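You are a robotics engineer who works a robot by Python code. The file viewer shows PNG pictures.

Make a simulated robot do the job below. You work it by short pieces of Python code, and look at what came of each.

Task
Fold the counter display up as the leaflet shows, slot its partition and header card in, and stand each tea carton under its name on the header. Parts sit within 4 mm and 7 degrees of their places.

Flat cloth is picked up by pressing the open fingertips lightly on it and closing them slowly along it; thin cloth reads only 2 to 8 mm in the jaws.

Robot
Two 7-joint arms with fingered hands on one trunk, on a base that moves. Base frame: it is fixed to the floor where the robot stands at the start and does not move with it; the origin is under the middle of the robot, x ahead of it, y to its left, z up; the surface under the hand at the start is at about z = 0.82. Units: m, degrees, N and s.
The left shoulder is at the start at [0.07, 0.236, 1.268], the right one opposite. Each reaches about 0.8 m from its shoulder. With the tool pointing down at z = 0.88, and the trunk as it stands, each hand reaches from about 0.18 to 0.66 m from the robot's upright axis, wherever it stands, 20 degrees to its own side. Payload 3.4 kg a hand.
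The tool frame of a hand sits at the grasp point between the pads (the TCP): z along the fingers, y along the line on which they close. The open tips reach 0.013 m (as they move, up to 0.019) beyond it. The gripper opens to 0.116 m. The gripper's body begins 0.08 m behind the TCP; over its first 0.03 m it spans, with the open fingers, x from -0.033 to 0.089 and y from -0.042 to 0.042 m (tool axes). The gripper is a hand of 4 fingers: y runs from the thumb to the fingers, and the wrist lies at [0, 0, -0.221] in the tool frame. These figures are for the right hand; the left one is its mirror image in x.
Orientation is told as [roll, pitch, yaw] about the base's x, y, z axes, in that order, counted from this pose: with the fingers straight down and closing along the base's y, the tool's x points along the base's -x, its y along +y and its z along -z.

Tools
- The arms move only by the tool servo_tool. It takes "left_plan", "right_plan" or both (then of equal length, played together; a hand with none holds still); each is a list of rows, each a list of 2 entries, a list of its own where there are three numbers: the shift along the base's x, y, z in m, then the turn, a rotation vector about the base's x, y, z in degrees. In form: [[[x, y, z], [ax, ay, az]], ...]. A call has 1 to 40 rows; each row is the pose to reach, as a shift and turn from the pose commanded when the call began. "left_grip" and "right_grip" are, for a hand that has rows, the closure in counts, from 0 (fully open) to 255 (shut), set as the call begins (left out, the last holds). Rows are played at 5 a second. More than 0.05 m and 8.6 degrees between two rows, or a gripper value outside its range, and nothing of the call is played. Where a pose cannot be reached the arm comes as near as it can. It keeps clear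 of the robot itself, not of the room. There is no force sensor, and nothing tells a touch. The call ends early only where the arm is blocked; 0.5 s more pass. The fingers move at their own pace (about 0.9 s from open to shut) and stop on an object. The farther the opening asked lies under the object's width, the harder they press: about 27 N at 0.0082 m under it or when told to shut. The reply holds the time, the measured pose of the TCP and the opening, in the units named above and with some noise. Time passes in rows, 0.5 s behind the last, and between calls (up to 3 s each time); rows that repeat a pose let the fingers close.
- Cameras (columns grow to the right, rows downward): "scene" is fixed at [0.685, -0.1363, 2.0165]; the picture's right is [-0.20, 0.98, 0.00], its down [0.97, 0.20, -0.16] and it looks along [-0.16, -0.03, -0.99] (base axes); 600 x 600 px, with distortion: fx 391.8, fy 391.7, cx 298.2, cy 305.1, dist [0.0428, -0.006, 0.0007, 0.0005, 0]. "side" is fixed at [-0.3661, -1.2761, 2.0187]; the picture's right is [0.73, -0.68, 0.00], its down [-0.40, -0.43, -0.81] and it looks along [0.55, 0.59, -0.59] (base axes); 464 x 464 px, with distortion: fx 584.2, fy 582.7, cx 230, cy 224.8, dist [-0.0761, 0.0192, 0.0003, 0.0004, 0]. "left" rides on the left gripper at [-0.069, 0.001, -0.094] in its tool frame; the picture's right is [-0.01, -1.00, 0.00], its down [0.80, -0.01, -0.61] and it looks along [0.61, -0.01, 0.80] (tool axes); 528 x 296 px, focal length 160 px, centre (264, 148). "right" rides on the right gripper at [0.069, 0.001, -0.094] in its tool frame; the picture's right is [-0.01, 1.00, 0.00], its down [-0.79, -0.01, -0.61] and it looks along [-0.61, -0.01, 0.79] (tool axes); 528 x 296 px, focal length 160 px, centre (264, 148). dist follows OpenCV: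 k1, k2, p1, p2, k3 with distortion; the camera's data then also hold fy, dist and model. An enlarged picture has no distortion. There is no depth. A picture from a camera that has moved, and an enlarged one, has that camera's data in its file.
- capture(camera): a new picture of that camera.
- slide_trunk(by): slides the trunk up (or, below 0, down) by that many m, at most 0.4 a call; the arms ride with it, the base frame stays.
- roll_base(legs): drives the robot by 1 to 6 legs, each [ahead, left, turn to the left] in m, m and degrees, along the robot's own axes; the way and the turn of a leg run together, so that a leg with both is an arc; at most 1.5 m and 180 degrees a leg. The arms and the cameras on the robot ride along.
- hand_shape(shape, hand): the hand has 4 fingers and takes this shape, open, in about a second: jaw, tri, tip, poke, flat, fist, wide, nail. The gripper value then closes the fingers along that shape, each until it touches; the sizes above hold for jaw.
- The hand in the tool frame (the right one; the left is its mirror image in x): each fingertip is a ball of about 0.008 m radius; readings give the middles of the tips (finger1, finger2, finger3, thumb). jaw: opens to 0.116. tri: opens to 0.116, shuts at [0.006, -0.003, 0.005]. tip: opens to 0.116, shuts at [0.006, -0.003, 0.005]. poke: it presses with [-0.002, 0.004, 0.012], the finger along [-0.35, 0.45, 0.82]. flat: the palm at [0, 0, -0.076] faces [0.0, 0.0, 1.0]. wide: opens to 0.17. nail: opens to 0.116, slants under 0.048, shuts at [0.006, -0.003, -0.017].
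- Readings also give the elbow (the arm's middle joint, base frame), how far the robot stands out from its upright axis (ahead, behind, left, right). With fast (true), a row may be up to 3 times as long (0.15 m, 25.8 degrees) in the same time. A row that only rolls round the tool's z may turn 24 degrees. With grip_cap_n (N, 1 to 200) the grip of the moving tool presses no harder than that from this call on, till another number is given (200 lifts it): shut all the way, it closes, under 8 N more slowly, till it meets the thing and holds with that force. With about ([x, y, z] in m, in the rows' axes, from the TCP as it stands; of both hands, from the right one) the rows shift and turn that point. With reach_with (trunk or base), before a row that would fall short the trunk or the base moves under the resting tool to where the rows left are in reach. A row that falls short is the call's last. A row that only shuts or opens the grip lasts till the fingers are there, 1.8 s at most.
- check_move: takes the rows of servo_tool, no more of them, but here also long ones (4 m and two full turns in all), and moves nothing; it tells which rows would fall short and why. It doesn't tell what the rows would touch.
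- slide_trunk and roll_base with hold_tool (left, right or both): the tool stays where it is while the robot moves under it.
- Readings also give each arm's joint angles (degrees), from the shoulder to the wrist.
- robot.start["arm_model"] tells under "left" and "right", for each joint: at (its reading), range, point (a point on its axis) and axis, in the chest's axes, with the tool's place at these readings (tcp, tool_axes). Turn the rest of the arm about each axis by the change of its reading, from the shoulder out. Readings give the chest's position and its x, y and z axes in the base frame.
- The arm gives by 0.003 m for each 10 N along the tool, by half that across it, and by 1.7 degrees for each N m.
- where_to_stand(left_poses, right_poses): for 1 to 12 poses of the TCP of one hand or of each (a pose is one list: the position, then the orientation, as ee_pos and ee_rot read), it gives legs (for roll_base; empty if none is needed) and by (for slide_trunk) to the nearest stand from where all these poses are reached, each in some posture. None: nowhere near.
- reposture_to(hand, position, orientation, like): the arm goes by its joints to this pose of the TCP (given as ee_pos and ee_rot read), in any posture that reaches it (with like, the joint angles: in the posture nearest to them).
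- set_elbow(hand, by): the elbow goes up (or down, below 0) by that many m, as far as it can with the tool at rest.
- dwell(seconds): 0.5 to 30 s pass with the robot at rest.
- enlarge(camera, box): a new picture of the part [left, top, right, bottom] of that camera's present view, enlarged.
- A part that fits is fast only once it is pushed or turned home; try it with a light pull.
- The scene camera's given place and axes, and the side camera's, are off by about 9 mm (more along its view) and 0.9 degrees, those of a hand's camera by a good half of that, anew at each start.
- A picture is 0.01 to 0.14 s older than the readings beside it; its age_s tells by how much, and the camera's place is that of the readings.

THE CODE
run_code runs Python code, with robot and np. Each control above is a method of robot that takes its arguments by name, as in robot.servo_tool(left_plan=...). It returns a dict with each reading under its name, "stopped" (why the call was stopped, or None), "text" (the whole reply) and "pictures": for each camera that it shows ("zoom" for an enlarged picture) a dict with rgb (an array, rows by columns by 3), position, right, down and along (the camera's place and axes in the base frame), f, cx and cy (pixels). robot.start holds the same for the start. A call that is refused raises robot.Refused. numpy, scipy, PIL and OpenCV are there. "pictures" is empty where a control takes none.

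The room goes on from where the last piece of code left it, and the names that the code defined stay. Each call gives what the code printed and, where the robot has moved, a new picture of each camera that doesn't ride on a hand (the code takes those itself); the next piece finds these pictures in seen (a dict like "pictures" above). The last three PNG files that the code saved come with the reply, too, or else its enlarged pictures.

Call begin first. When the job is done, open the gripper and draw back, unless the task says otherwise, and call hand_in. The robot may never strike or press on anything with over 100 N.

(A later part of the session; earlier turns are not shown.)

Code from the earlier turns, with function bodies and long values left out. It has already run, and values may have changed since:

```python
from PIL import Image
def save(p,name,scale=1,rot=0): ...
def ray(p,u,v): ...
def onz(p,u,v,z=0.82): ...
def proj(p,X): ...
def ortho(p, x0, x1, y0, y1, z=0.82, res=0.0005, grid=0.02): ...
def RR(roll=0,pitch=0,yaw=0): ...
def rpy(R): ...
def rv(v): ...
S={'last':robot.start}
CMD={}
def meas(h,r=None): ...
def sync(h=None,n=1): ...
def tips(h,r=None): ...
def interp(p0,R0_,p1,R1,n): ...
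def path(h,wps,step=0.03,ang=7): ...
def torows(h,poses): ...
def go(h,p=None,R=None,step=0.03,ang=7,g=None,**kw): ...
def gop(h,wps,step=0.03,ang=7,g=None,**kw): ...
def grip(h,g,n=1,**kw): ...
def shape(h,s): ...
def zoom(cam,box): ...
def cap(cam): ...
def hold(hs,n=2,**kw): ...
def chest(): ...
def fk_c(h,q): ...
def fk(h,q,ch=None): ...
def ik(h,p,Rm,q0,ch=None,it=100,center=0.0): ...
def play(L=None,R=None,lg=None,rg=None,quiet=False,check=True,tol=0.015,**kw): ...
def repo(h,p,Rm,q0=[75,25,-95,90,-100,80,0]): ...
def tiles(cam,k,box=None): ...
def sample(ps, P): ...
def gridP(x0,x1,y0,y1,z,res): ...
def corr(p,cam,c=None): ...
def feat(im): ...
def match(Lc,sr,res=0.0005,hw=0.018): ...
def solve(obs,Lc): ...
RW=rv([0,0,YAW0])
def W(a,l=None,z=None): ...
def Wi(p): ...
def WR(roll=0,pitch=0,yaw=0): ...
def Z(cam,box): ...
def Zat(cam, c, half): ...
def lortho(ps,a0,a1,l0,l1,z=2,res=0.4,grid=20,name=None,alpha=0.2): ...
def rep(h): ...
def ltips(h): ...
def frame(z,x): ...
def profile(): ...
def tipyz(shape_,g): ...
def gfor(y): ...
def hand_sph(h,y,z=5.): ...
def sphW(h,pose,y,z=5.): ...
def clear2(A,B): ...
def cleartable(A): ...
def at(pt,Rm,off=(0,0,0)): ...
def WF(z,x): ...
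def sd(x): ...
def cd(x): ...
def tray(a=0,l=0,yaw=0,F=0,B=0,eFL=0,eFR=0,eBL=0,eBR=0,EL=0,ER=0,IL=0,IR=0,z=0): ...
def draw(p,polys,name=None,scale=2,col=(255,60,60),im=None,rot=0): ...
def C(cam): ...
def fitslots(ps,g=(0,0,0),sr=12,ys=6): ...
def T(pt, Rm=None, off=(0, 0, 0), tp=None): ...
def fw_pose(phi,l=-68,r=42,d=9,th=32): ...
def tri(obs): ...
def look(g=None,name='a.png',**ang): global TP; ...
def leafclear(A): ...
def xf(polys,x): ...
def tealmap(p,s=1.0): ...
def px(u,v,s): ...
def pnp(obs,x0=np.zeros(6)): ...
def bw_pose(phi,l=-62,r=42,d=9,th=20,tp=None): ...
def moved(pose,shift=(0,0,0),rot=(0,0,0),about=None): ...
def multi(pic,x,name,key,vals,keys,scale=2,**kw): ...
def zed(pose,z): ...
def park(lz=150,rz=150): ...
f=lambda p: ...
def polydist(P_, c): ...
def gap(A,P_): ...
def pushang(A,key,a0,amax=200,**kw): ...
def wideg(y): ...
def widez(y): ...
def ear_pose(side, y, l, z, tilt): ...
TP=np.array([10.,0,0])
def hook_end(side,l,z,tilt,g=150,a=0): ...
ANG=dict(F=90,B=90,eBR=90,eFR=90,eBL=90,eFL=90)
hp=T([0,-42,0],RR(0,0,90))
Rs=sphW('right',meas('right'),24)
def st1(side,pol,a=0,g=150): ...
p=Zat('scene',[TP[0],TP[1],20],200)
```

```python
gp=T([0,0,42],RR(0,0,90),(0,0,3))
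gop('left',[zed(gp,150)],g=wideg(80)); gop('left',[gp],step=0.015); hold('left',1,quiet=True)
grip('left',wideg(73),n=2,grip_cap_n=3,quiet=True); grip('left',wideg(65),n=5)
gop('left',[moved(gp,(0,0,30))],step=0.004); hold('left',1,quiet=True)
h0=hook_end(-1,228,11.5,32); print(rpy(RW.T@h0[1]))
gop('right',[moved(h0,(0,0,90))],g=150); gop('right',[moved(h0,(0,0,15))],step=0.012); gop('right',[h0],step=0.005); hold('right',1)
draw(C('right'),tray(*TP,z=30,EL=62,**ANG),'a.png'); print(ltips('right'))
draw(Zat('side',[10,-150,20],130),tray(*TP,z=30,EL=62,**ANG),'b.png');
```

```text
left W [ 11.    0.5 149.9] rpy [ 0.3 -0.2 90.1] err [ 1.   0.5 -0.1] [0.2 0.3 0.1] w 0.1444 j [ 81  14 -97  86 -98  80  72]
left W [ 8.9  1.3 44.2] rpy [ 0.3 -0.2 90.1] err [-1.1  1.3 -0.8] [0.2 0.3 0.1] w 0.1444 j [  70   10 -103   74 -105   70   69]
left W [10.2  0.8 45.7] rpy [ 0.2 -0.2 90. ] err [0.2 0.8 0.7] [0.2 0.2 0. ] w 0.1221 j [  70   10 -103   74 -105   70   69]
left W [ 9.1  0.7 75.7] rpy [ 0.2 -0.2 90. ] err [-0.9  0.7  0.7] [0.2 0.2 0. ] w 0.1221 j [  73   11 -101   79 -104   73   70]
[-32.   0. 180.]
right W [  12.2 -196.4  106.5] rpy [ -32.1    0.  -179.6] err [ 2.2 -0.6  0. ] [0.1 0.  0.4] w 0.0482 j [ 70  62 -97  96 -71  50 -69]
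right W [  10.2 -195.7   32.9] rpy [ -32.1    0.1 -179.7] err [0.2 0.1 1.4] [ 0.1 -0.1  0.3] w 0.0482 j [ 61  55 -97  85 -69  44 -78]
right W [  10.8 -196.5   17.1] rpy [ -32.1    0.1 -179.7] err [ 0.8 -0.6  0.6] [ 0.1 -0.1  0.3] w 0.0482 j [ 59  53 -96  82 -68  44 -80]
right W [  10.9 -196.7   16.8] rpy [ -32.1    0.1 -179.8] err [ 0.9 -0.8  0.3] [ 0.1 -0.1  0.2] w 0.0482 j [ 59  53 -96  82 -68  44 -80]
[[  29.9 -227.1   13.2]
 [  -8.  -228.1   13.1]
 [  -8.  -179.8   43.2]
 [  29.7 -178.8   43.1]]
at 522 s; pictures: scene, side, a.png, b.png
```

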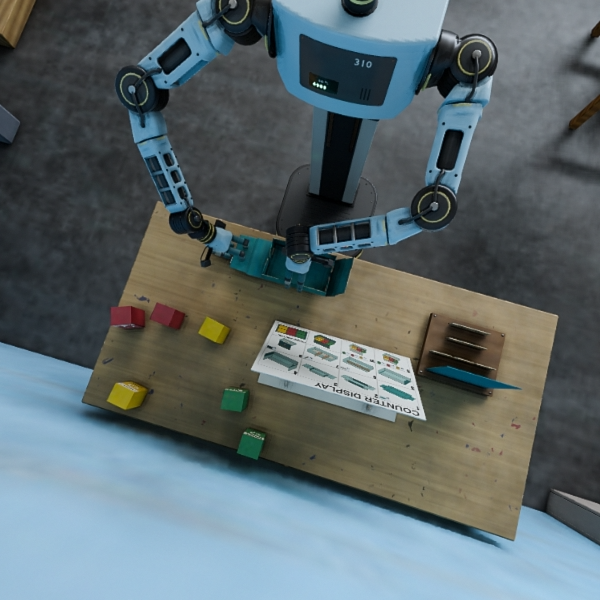

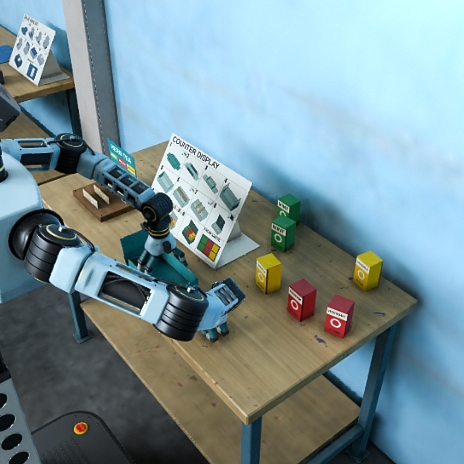

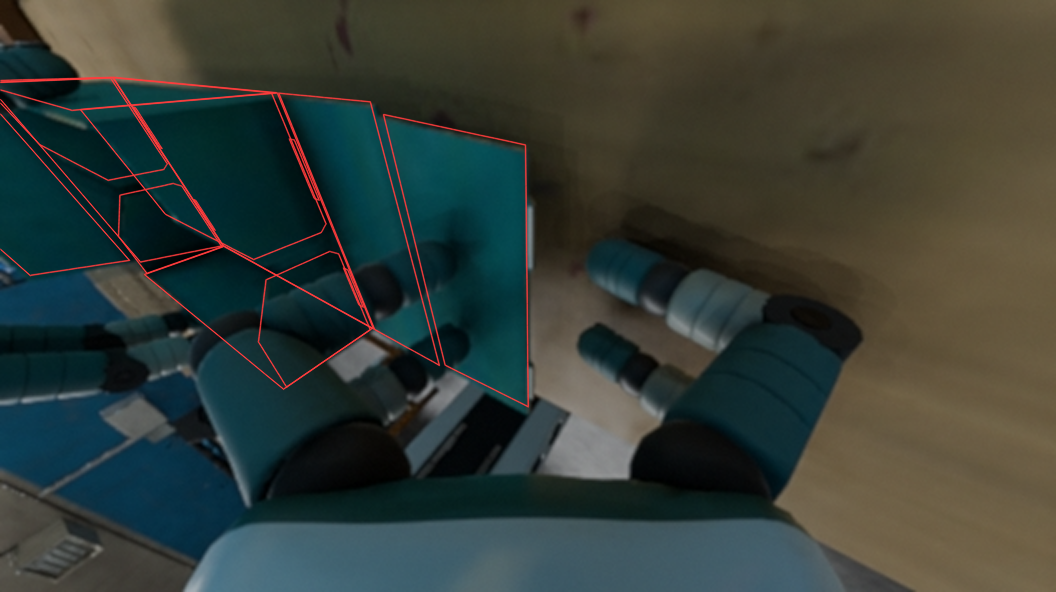

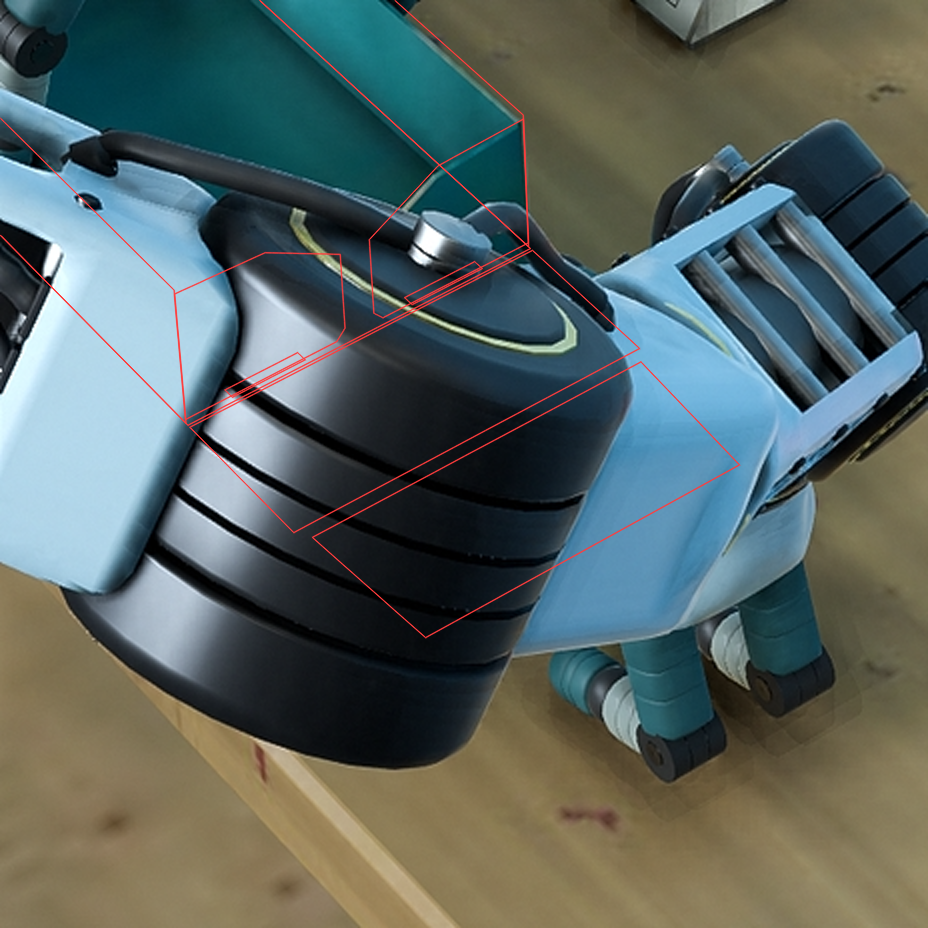

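```python
gop('right',[hook_end(-1,194,11.5,32)],step=0.005); hold('right',1,quiet=True)
gop('left',[moved(gp,(0,0,2))],step=0.004); hold('left',1)
grip('left',wideg(80),n=3,grip_cap_n=200,quiet=True)
gop('left',[zed(gp,125)],step=0.015); shape('left','jaw')
hp=T([0,38,0],RR(0,0,90))
A=sphW('left',zed(hp,14),24); print('clear to left end',gap(A,tray(*TP,EL=62,IL=6)['IL'])[0],[round(clear2(sphW('right',st1(-1,p),*tipyz('nail',150)),A)) for p in(80,90,98)])
gop('left',[zed(hp,125)],g=gfor(24)); hold('left',1,quiet=True)
draw(C('left'),tray(*TP,EL=62,ER=12,**ANG),'a.png')
gop('left',[zed(hp,25)],step=0.015); gop('left',[zed(hp,9)],step=0.003); hold('left',1)
play(R=[st1(-1,p) for p in np.arange(10,97,4.3)]); hold('right',1); rep('left')
draw(C('right'),tray(*TP,EL=62,ER=90,IR=32,**ANG),'b.png')
play(R=[st1(-1,p) for p in np.arange(92,51,-4)]); hold('right',2)
draw(C('right'),tray(*TP,EL=62,ER=62,IR=6,**ANG),'c.png');
```

```text
right W [   9.9 -161.    16.1] rpy [ -32.1    0.1 -179.8] err [-0.1  0.8 -0.4] [ 0.1 -0.1  0.2] w 0.0482 j [  62   49 -100   84  -70   40  -73]
left W [10.8 -0.2 47.7] rpy [ 0.2 -0.2 90. ] err [ 0.8 -0.2  0.7] [0.2 0.2 0. ] w 0.1222 j [  70   10 -103   74 -105   70   69]
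left W [10.4  0.2 47.6] rpy [ 0.2 -0.3 90. ] err [0.4 0.2 0.6] [0.3 0.2 0. ] w 0.1222 j [  70   10 -103   74 -105   70   69]
left W [ 10.4   1.7 125.8] rpy [ 0.2 -0.2 90. ] err [0.4 1.7 0.8] [0.2 0.2 0. ] w 0.1454 j [  78   14  -98   84 -101   78   72]
clear to left end 18.44308185226935 [33, 21, 11]
left W [  9.6  38.1 125.2] rpy [ 0.2 -0.1 90. ] err [-0.4  0.1  0.2] [0.1 0.2 0. ] w 0.0574 j [  78   21  -98   90 -101   78   71]
left W [ 8.9 38.3 25.6] rpy [ 0.3 -0.2 90. ] err [-1.1  0.3  0.6] [0.2 0.3 0. ] w 0.031 j [  68   16 -103   77 -107   68   67]
left W [ 8.8 37.4 15.1] rpy [ 0.2 -0.3 90. ] err [-1.2 -0.6  6.1] [0.3 0.2 0. ] w 0.0328 j [  67   14 -104   74 -108   67   66]
left W [ 8.7 37.4 15. ] rpy [ 0.3 -0.2 90. ] err [-1.3 -0.6  6. ] [0.2 0.3 0. ] w 0.0331 j [  67   14 -103   74 -108   67   66]
right W [ 10.6 -58.4  97.2] rpy [ -37.4    0.  -179.7] err [ 0.6  0.6 -1.4] [-0.2 -0.   0.3] w 0.0479 j [ 69  44 -99  95 -76  40 -54]
right W [ 10.8 -58.4  97. ] rpy [ -37.4    0.  -179.7] err [ 0.8  0.7 -1.6] [-0.2 -0.   0.3] w 0.0479 j [ 69  44 -99  95 -76  40 -54]
left W [ 9.3 37.2 15.4] rpy [-0.1  0.2 90. ] err [-0.7 -0.8  6.4] [-0.2 -0.1  0. ] w 0.0324 j [  67   15 -103   75 -108   66   66]
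right W [  11.2 -122.6   76.9] rpy [ -33.3    0.  -180. ] err [ 1.2  0.8 -0.7] [0.1 0.  0. ] w 0.0481 j [  69   50 -101   94  -74   43  -61]
right W [  11.1 -122.6   76.9] rpy [-33.2   0.  180. ] err [ 1.1  0.8 -0.7] [-0.  0.  0.] w 0.0481 j [  69   50 -101   94  -74   43  -61]
at 547 s; pictures: scene, side, a.png, b.png, c.png
```

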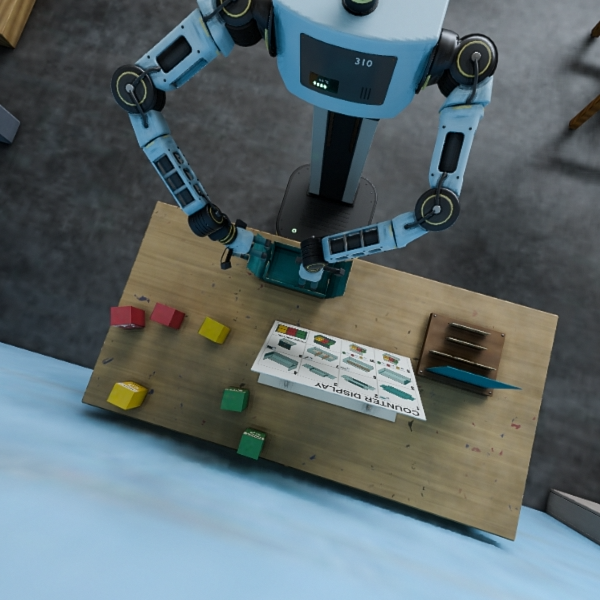

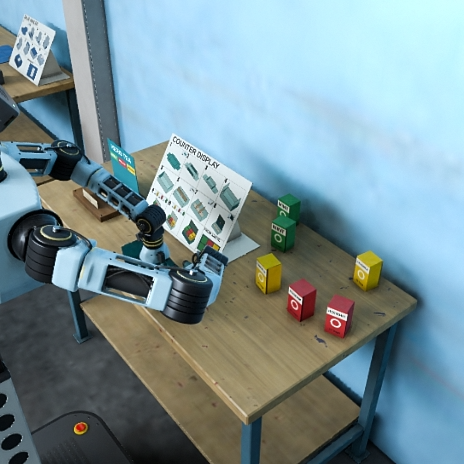

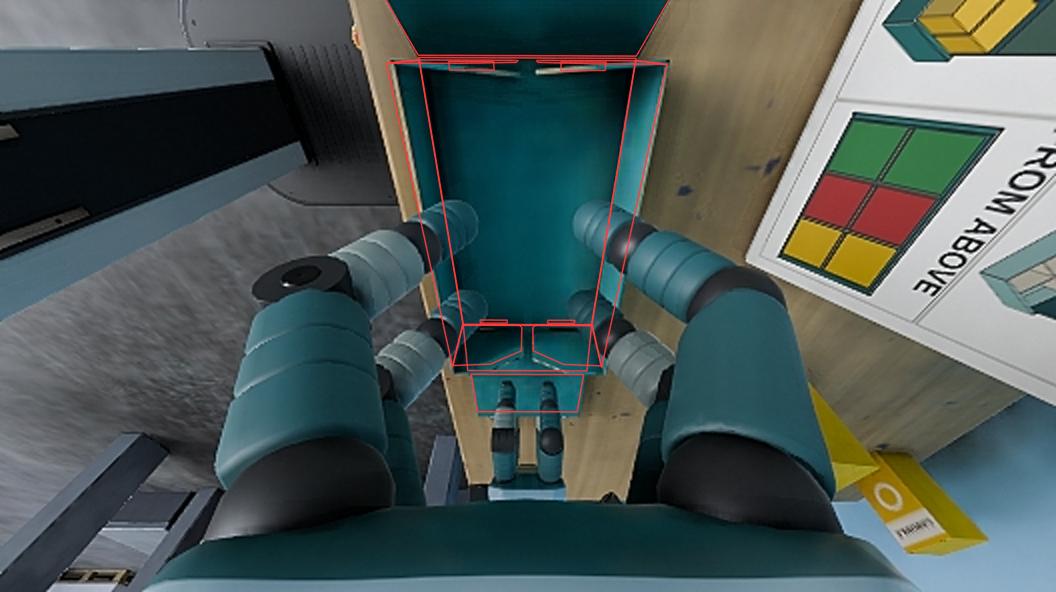

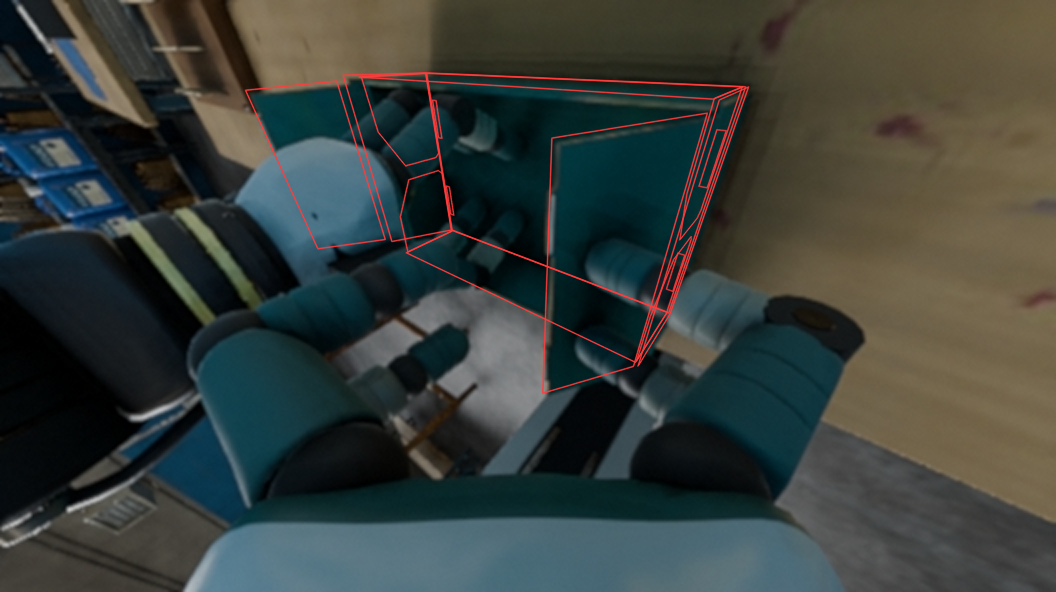

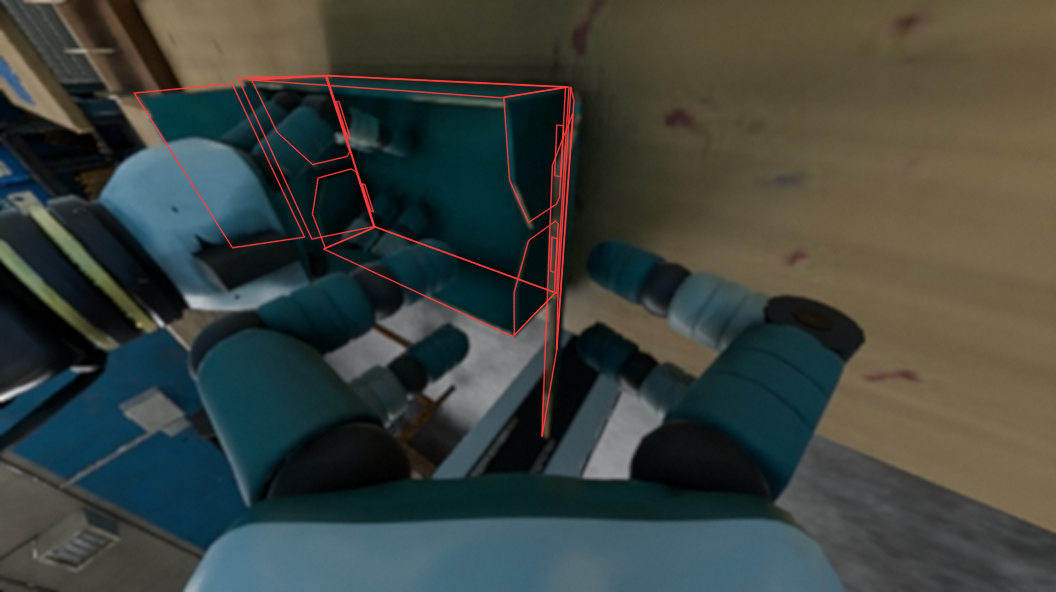

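```python
def dv(x): return np.array([cd(x),sd(x)])
def Ipt(psi,r=36,d=9):
    h2=np.array([100,53.7])+4.7*dv(90+psi/2); return h2+r*dv(90+psi)+d*dv(psi)
def pinch_pose(side,I,Oo,a=0):
    I=np.array(I,float); Oo=np.array(Oo,float); v=Oo-I; y=np.linalg.norm(v)/2; tilt=np.degrees(np.arctan2(-v[1],v[0])); m=(I+Oo)/2
    Fm=frame([0,-side*sd(tilt),-cd(tilt)],[-1,0,0] if side>0 else [1,0,0])
    return T([a,side*m[0],m[1]],Fm,(0,0,5)),y,tilt
def withtilt(I,t,y=27): return (np.array(I,float),np.array(I,float)+2*y*dv(-t))
RO=[withtilt((100+90*cd(p),1+90*sd(p)),40) for p in (50,58,66,74,82,90,98)]
RO+=[withtilt(Ipt(48),36),withtilt(Ipt(60),33),withtilt(Ipt(72),29),withtilt(Ipt(82),26),(Ipt(92),(109.5,44)),(Ipt(102),(109,42)),(Ipt(112),(109,40)),(Ipt(122),(109,38)),(Ipt(132),(109,35)),(Ipt(142),(109,32)),(Ipt(150),(109,30)),(Ipt(158),(109,27)),(Ipt(165),(109,25)),(Ipt(172),(109,24)),(Ipt(180),(109,23))]
Ls=sphW('left',meas('left'),24)
for I,Oo in RO:
    ps_,y,t=pinch_pose(-1,I,Oo); A=sphW('right',ps_,y)
    print(np.round(I),np.round(Oo),'y',round(y,1),'tilt',round(t),'hands',clear2(A,Ls).round(0),'table',cleartable(A).round(0),'E',gap(A,tray(*TP,ER=90)['ER'])[0].round(1))
print(robot.check_move(right_plan=torows('right',[pinch_pose(-1,*r_)[0] for r_ in RO]))['text'])
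```

```text
[158.  70.] [199.  35.] y 27.0 tilt 40 hands 142.0 table 27.0 E 51.2
[148.  77.] [189.  43.] y 27.0 tilt 40 hands 131.0 table 35.0 E 44.3
[137.  83.] [178.  49.] y 27.0 tilt 40 hands 118.0 table 41.0 E 38.1
[125.  88.] [166.  53.] y 27.0 tilt 40 hands 106.0 table 45.0 E 33.0
[113.  90.] [154.  55.] y 27.0 tilt 40 hands 94.0 table 47.0 E 29.6
[100.  91.] [141.  56.] y 27.0 tilt 40 hands 81.0 table 48.0 E 28.4
[87. 90.] [129.  55.] y 27.0 tilt 40 hands 70.0 table 47.0 E 20.0
[77. 89.] [121.  57.] y 27.0 tilt 36 hands 57.0 table 49.0 E 12.4
[71. 84.] [116.  54.] y 27.0 tilt 33 hands 51.0 table 46.0 E 7.4
[66. 77.] [113.  51.] y 27.0 tilt 29 hands 46.0 table 43.0 E 4.1
[63. 71.] [111.  47.] y 27.0 tilt 26 hands 45.0 table 39.0 E 2.2
[60. 65.] [110.  44.] y 26.7 tilt 23 hands 45.0 table 36.0 E 0.6
[59. 58.] [109  42] y 26.1 tilt 18 hands 44.0 table 34.0 E 0.1
[59. 51.] [109  40] y 25.4 tilt 13 hands 40.0 table 32.0 E 0.1
[61. 45.] [109  38] y 24.4 tilt 8 hands 33.0 table 30.0 E 0.1
[63. 38.] [109  35] y 23.1 tilt 4 hands 27.0 table 27.0 E 0.1
[66. 32.] [109  32] y 21.4 tilt 1 hands 21.0 table 24.0 E 0.1
[70. 28.] [109  30] y 19.7 tilt -3 hands 16.0 table 20.0 E 0.1
[74. 25.] [109  27] y 17.8 tilt -4 hands 15.0 table 17.0 E 0.1
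[77. 22.] [109  25] y 15.9 tilt -6 hands 9.0 table 14.0 E 0.1
[81. 20.] [109  24] y 14.0 tilt -9 hands -2.0 table 12.0 E 0.1
[86. 18.] [109  23] y 11.7 tilt -13 hands -16.0 table 10.0 E 0.1
every row is in reach
right fingertips at the last pose, as now bent (base frame): [[0.4, -0.319, 0.866], [0.362, -0.316, 0.865], [0.368, -0.26, 0.852], [0.405, -0.264, 0.852]]
at 547 s; pictures: scene, side
```

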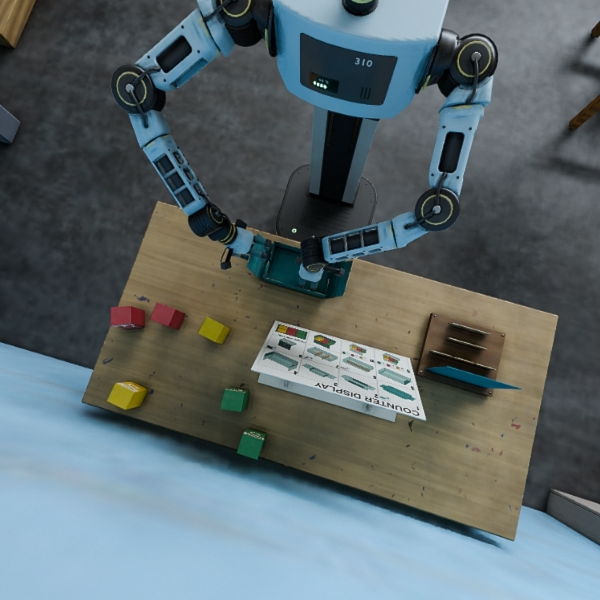

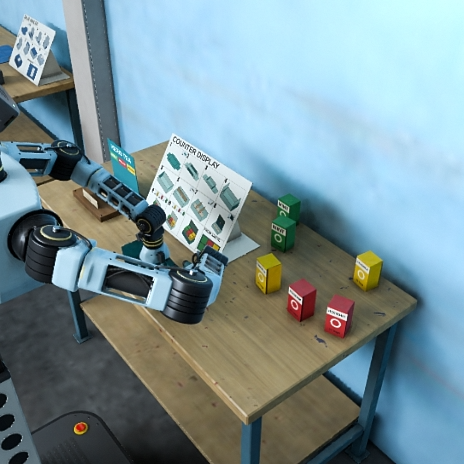

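```python
RO=RO[:16]+[(Ipt(142,35),(109,32)),(Ipt(150,35),(109,28.5)),(Ipt(158,34),(109,26)),(Ipt(165,34),(109,23.5)),(Ipt(172,34),(109,21.5)),(Ipt(180,34),(109,19.7))]
GL={}
def runRO(side,i0,i1):
    h='left' if side>0 else 'right'
    for I,Oo in RO[i0:i1]:
        ps_,y,t=pinch_pose(side,I,Oo); g=None
        if abs(GL.get(h,99)-y)>1.6: g=gfor(y); GL[h]=y
        gop(h,[ps_],step=0.006,ang=3,g=g,quiet=True)
    rep(h); print(ltips(h))
gop('right',[moved(CMD['right'],(0,-24,52)),moved(CMD['right'],(0,-60,80))],step=0.012)
shape('right','jaw')
s0=pinch_pose(-1,*RO[0])[0]
gop('right',[moved(s0,(0,-30,60))],g=gfor(27)); GL['right']=27
gop('right',[moved(s0,(0,-12,0)),s0],step=0.012); hold('right',1)
runRO(-1,1,12)
draw(C('right'),tray(*TP,EL=62,ER=90,IR=92,**ANG),'a.png')
runRO(-1,12,17); rep('left')
draw(C('right'),tray(*TP,EL=62,ER=90,IR=142,**ANG),'b.png'); draw(C('left'),tray(*TP,EL=62,ER=90,IR=142,**ANG),'c.png');
```

```text
right W [   9.2 -183.5  158.6] rpy [-33.3   0.1 180. ] err [-0.8 -0.1  1. ] [ 0.1 -0.1  0. ] w 0.0481 j [ 76  64 -96 102 -70  54 -64]
right W [  10.7 -212.   115.8] rpy [-40.1  -0.2 179.8] err [ 0.7 -0.2 -0.6] [ 0.1  0.2 -0.2] w 0.0546 j [ 66  64 -94  92 -58  51 -83]
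right W [   9.9 -181.9   55.9] rpy [-40.   -0.2 179.8] err [-0.1 -0.2 -0.5] [ 0.   0.2 -0.2] w 0.0362 j [ 61  56 -97  86 -57  44 -86]
right W [  10.3 -181.9   56. ] rpy [-40.   -0.1 179.7] err [ 0.3 -0.1 -0.4] [ 0.   0.1 -0.3] w 0.0362 j [ 61  56 -97  86 -57  44 -86]
right W [ 11.7 -88.4  60.8] rpy [-22.7   0.3 179.9] err [ 1.7 -1.5  1.8] [-0.1 -0.3 -0.1] w 0.0384 j [  78   38 -113   93  -86   42  -40]
[[  30.5 -110.7   46.6]
 [  -7.4 -111.5   45.8]
 [  -7.7  -61.1   67.6]
 [  30.9  -61.4   67.1]]
right W [ 11.5 -88.4  37.6] rpy [  -1.6    0.1 -179.9] err [ 1.5 -0.3  0. ] [-0.  -0.1  0.1] w 0.022 j [  82   23 -119   87  -96   56  -22]
[[  31.1 -102.4   36. ]
 [  -7.6 -102.9   34.2]
 [  -8.1  -73.    35.1]
 [  30.8  -72.3   34.9]]
left W [ 9.9 37.5 15.9] rpy [-0.   0.1 90.1] err [-0.1 -0.5  6.9] [-0.1 -0.   0.1] w 0.0329 j [  68   15 -105   75 -107   66   66]
at 574 s; pictures: scene, side, a.png, b.png, c.png
```

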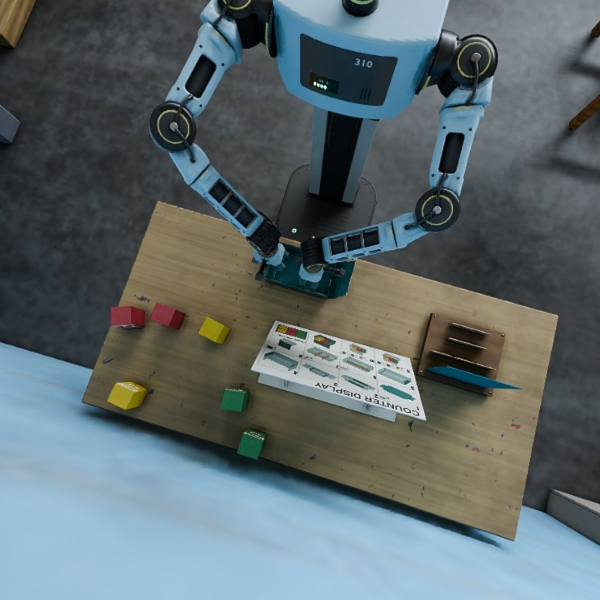

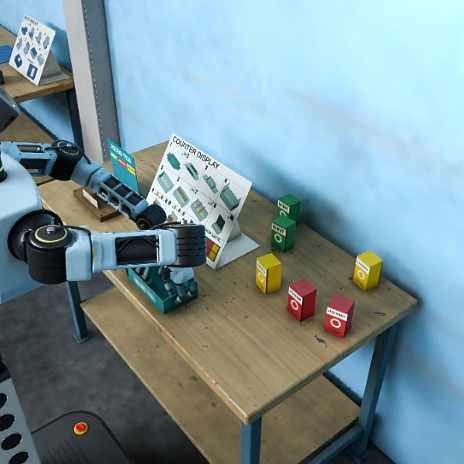

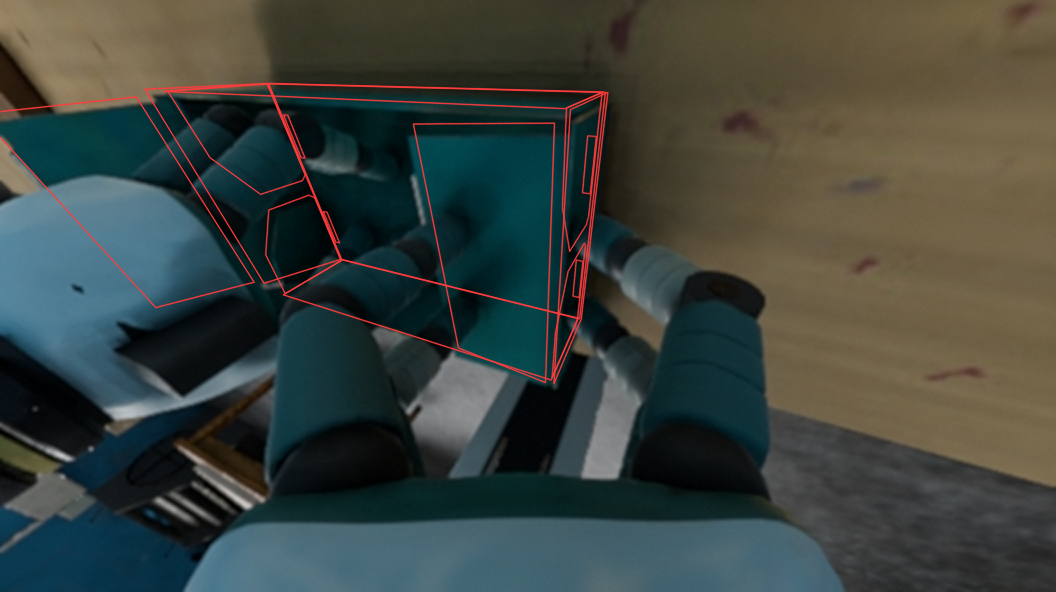

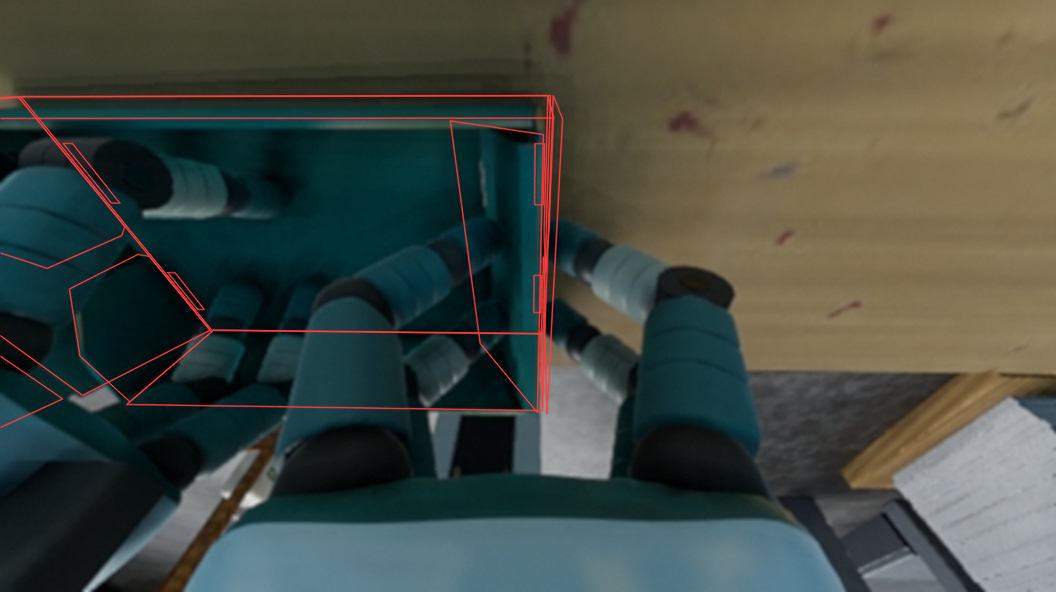

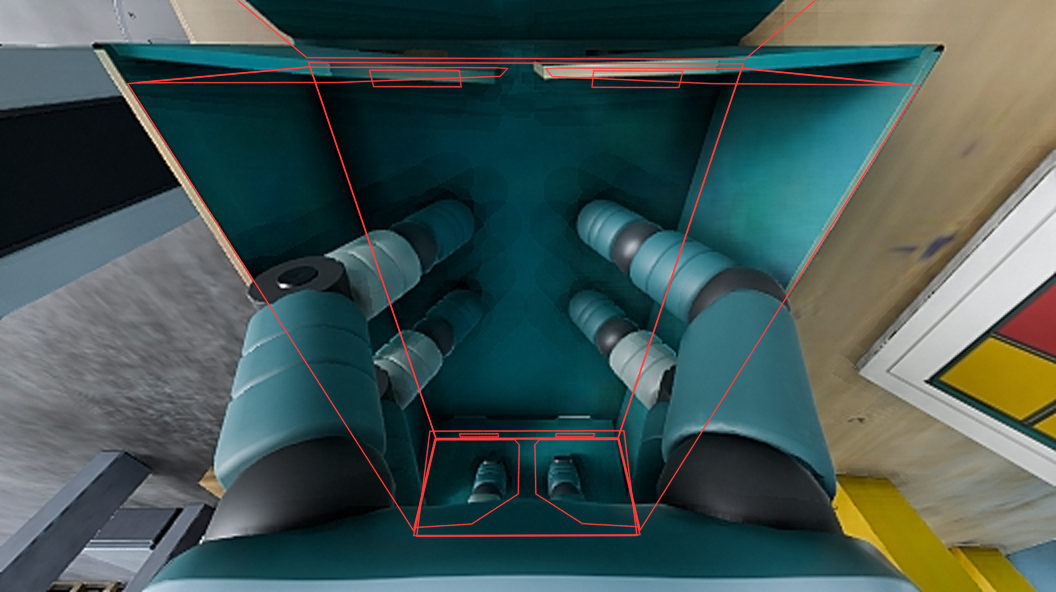

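```python
TP=np.array([9.5,5,0])
draw(Zat('side',[10,-80,25],80),tray(*TP,EL=62,ER=90,IR=152,**ANG),'a.png')
draw(Z('right',[176,20,352,119]),tray(*TP,EL=62,ER=90,IR=152,**ANG),'b.png')
draw(Z('left',[176,170,352,269]),tray(*TP,EL=62,ER=90,IR=152,**ANG),'c.png')
print(S['last']['right_fingertips'],GL,gfor(GL['right']))
```

```text
[[0.0196, 0.0141, 0.0012], [-0.0191, 0.0146, 0.003], [-0.0196, -0.0154, 0.0029], [0.0193, -0.016, 0.0032]] {'right': np.float64(21.050514049703306)} 198
at 574 s; pictures: a.png, b.png, c.png
```

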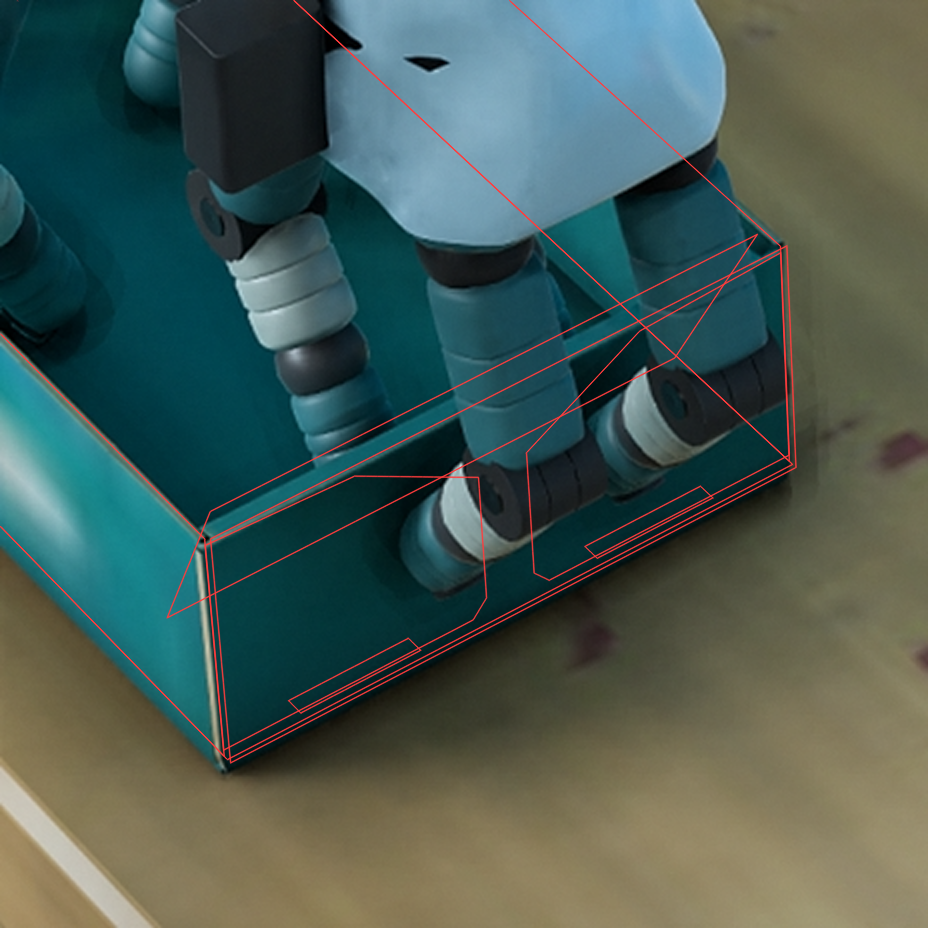

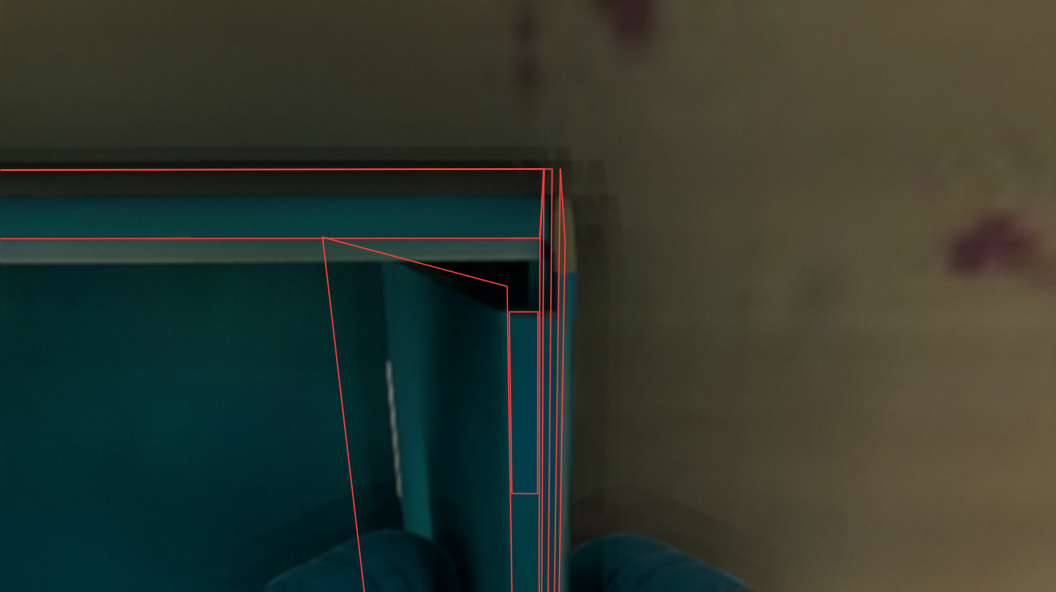

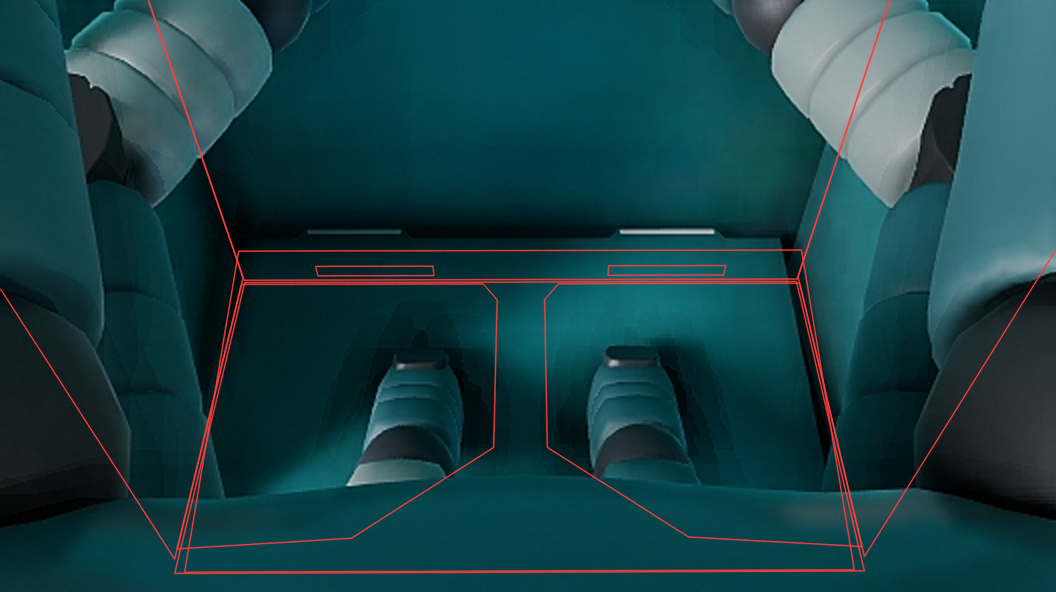

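```python
TP=np.array([7.5,4,0])
Fv=frame([0,0,-1],[1,0,0])
gop('right',[T([0,-91,31],Fv,(0,0,5))],g=gfor(24),step=0.003); hold('right',1)
gop('right',[T([0,-93,18],Fv,(0,0,5))],step=0.003); hold('right',1); print(ltips('right'))
ims=[]
def shot(side=-1):
    p=Z('left' if side<0 else 'right',[196,185,332,261]); ims.append(p['rgb'])
shot()
gop('right',[T([0,-95,18],Fv,(0,0,5))],g=gfor(19)); hold('right',2); print(ltips('right')); shot()
gop('right',[T([0,-97,18],Fv,(0,0,5))],g=gfor(15)); hold('right',2); print(ltips('right')); shot()
gop('right',[T([0,-97.6,18],Fv,(0,0,5))],g=gfor(10.5)); hold('right',2); print(ltips('right')); shot()
Image.fromarray(np.vstack([np.hstack(ims[:2]),np.hstack(ims[2:4])])).save('a.png')
save(Z('right',[176,20,352,119]),'b.png',2)
```

```text
right W [  6.8 -86.8  35.1] rpy [   0.1    0.2 -179.9] err [-0.7  0.2 -0.9] [-0.1 -0.2  0.1] w 0.0345 j [  82   21 -120   86  -97   57  -21]
right W [  6.7 -86.5  35.3] rpy [   0.1    0.2 -179.9] err [-0.8  0.5 -0.7] [-0.1 -0.2  0.1] w 0.0329 j [  82   21 -120   86  -97   57  -21]
right W [  7.1 -89.5  21.7] rpy [   0.     0.2 -179.8] err [-0.4 -0.5 -1.3] [ 0.  -0.2  0.2] w 0.0314 j [  80   21 -120   84  -97   56  -21]
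right W [  7.2 -89.8  21.6] rpy [   0.     0.2 -179.9] err [-0.3 -0.8 -1.4] [ 0.  -0.2  0.1] w 0.0332 j [  80   21 -120   84  -97   56  -21]
[[  26.1 -113.5   16.9]
 [ -11.2 -113.9   17.3]
 [ -11.6  -65.3   17.9]
 [  26.4  -65.9   17.1]]
right W [  6.9 -91.4  23. ] rpy [   0.     0.2 -179.9] err [-0.6 -0.4  0. ] [ 0.  -0.2  0.1] w 0.0249 j [  80   21 -120   85  -98   56  -21]
right W [  6.9 -91.4  23.5] rpy [   0.     0.2 -179.9] err [-0.6 -0.4  0.5] [ 0.  -0.2  0.1] w 0.02 j [  80   21 -120   85  -98   56  -21]
[[  25.6 -104.8   21. ]
 [ -10.9 -106.1   20.3]
 [ -11.6  -73.2   19.4]
 [  25.5  -73.4   19.1]]
right W [  6.8 -92.8  24.6] rpy [   0.     0.1 -180. ] err [-0.7  0.2  1.6] [ 0.  -0.1  0. ] w 0.0139 j [  81   21 -121   85  -97   55  -21]
right W [  7.4 -91.9  23.4] rpy [   0.     0.1 -179.9] err [-0.1  1.1  0.4] [ 0.  -0.1  0.1] w 0.0138 j [  81   21 -121   84  -97   55  -22]
[[  25.6 -106.9   18.6]
 [ -11.8 -107.2   19. ]
 [ -11.4  -76.8   17.5]
 [  26.6  -76.7   18.3]]
right W [  7.4 -93.7  23.3] rpy [   0.     0.1 -179.9] err [-0.1 -0.1  0.3] [ 0.  -0.1  0.1] w 0.0106 j [  81   21 -121   84  -97   55  -22]
right W [  7.4 -93.7  23.3] rpy [   0.     0.1 -179.9] err [-0.1 -0.1  0.3] [ 0.  -0.1  0.1] w 0.0106 j [  81   21 -121   84  -97   55  -22]
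[[  26.7 -100.9   20.5]
 [ -11.8 -101.4   21.9]
 [ -11.6  -84.1   20.1]
 [  26.6  -84.2   21.1]]
at 586 s; pictures: scene, side, a.png, b.png
```

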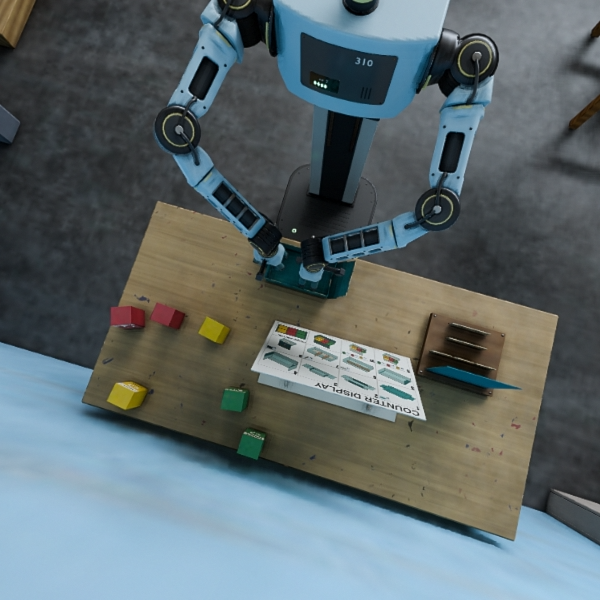

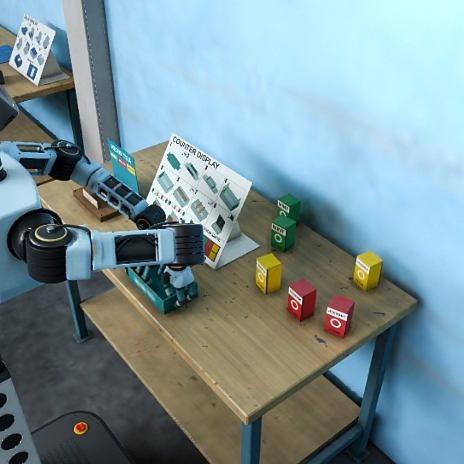

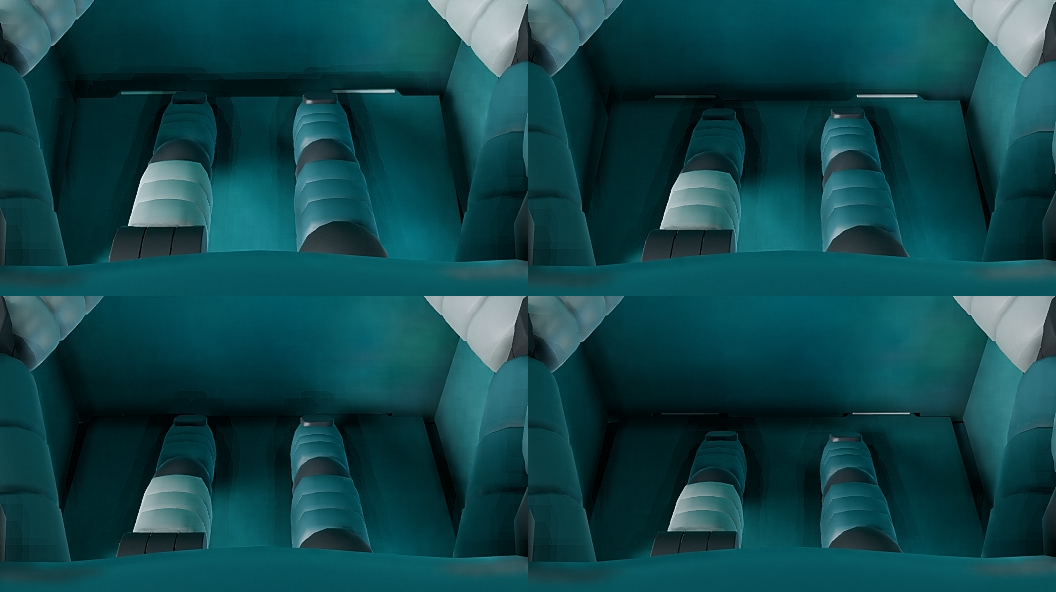

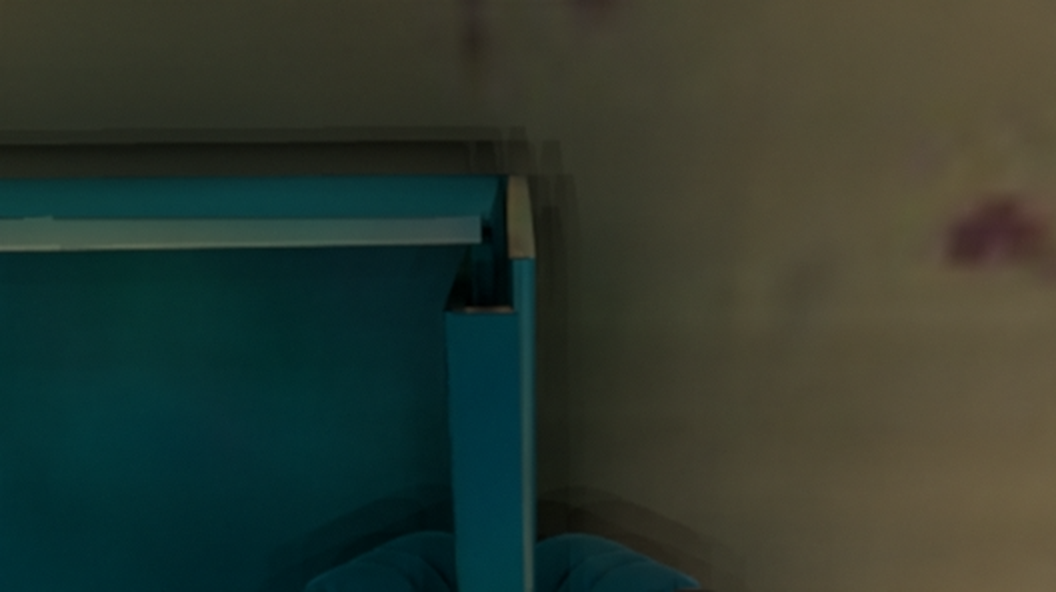

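```python
save(Z('left',[264,195,352,245]),'a.png',2)
grip('right',gfor(20),n=3); print(ltips('right'))
save(Z('left',[264,195,352,245]),'b.png',2)
save(Z('right',[176,20,352,119]),'c.png',2)
```

```text
right W [  7.1 -94.7  22.2] rpy [   0.     0.1 -180. ] err [-0.4 -1.1 -0.8] [ 0.  -0.1  0. ] w 0.0254 j [  81   21 -121   84  -97   55  -22]
[[  26.3 -114.    17.9]
 [ -11.8 -114.1   16.8]
 [ -11.7  -75.9   17.5]
 [  26.6  -75.1   17.8]]
at 588 s; pictures: scene, side, a.png, b.png, c.png
```

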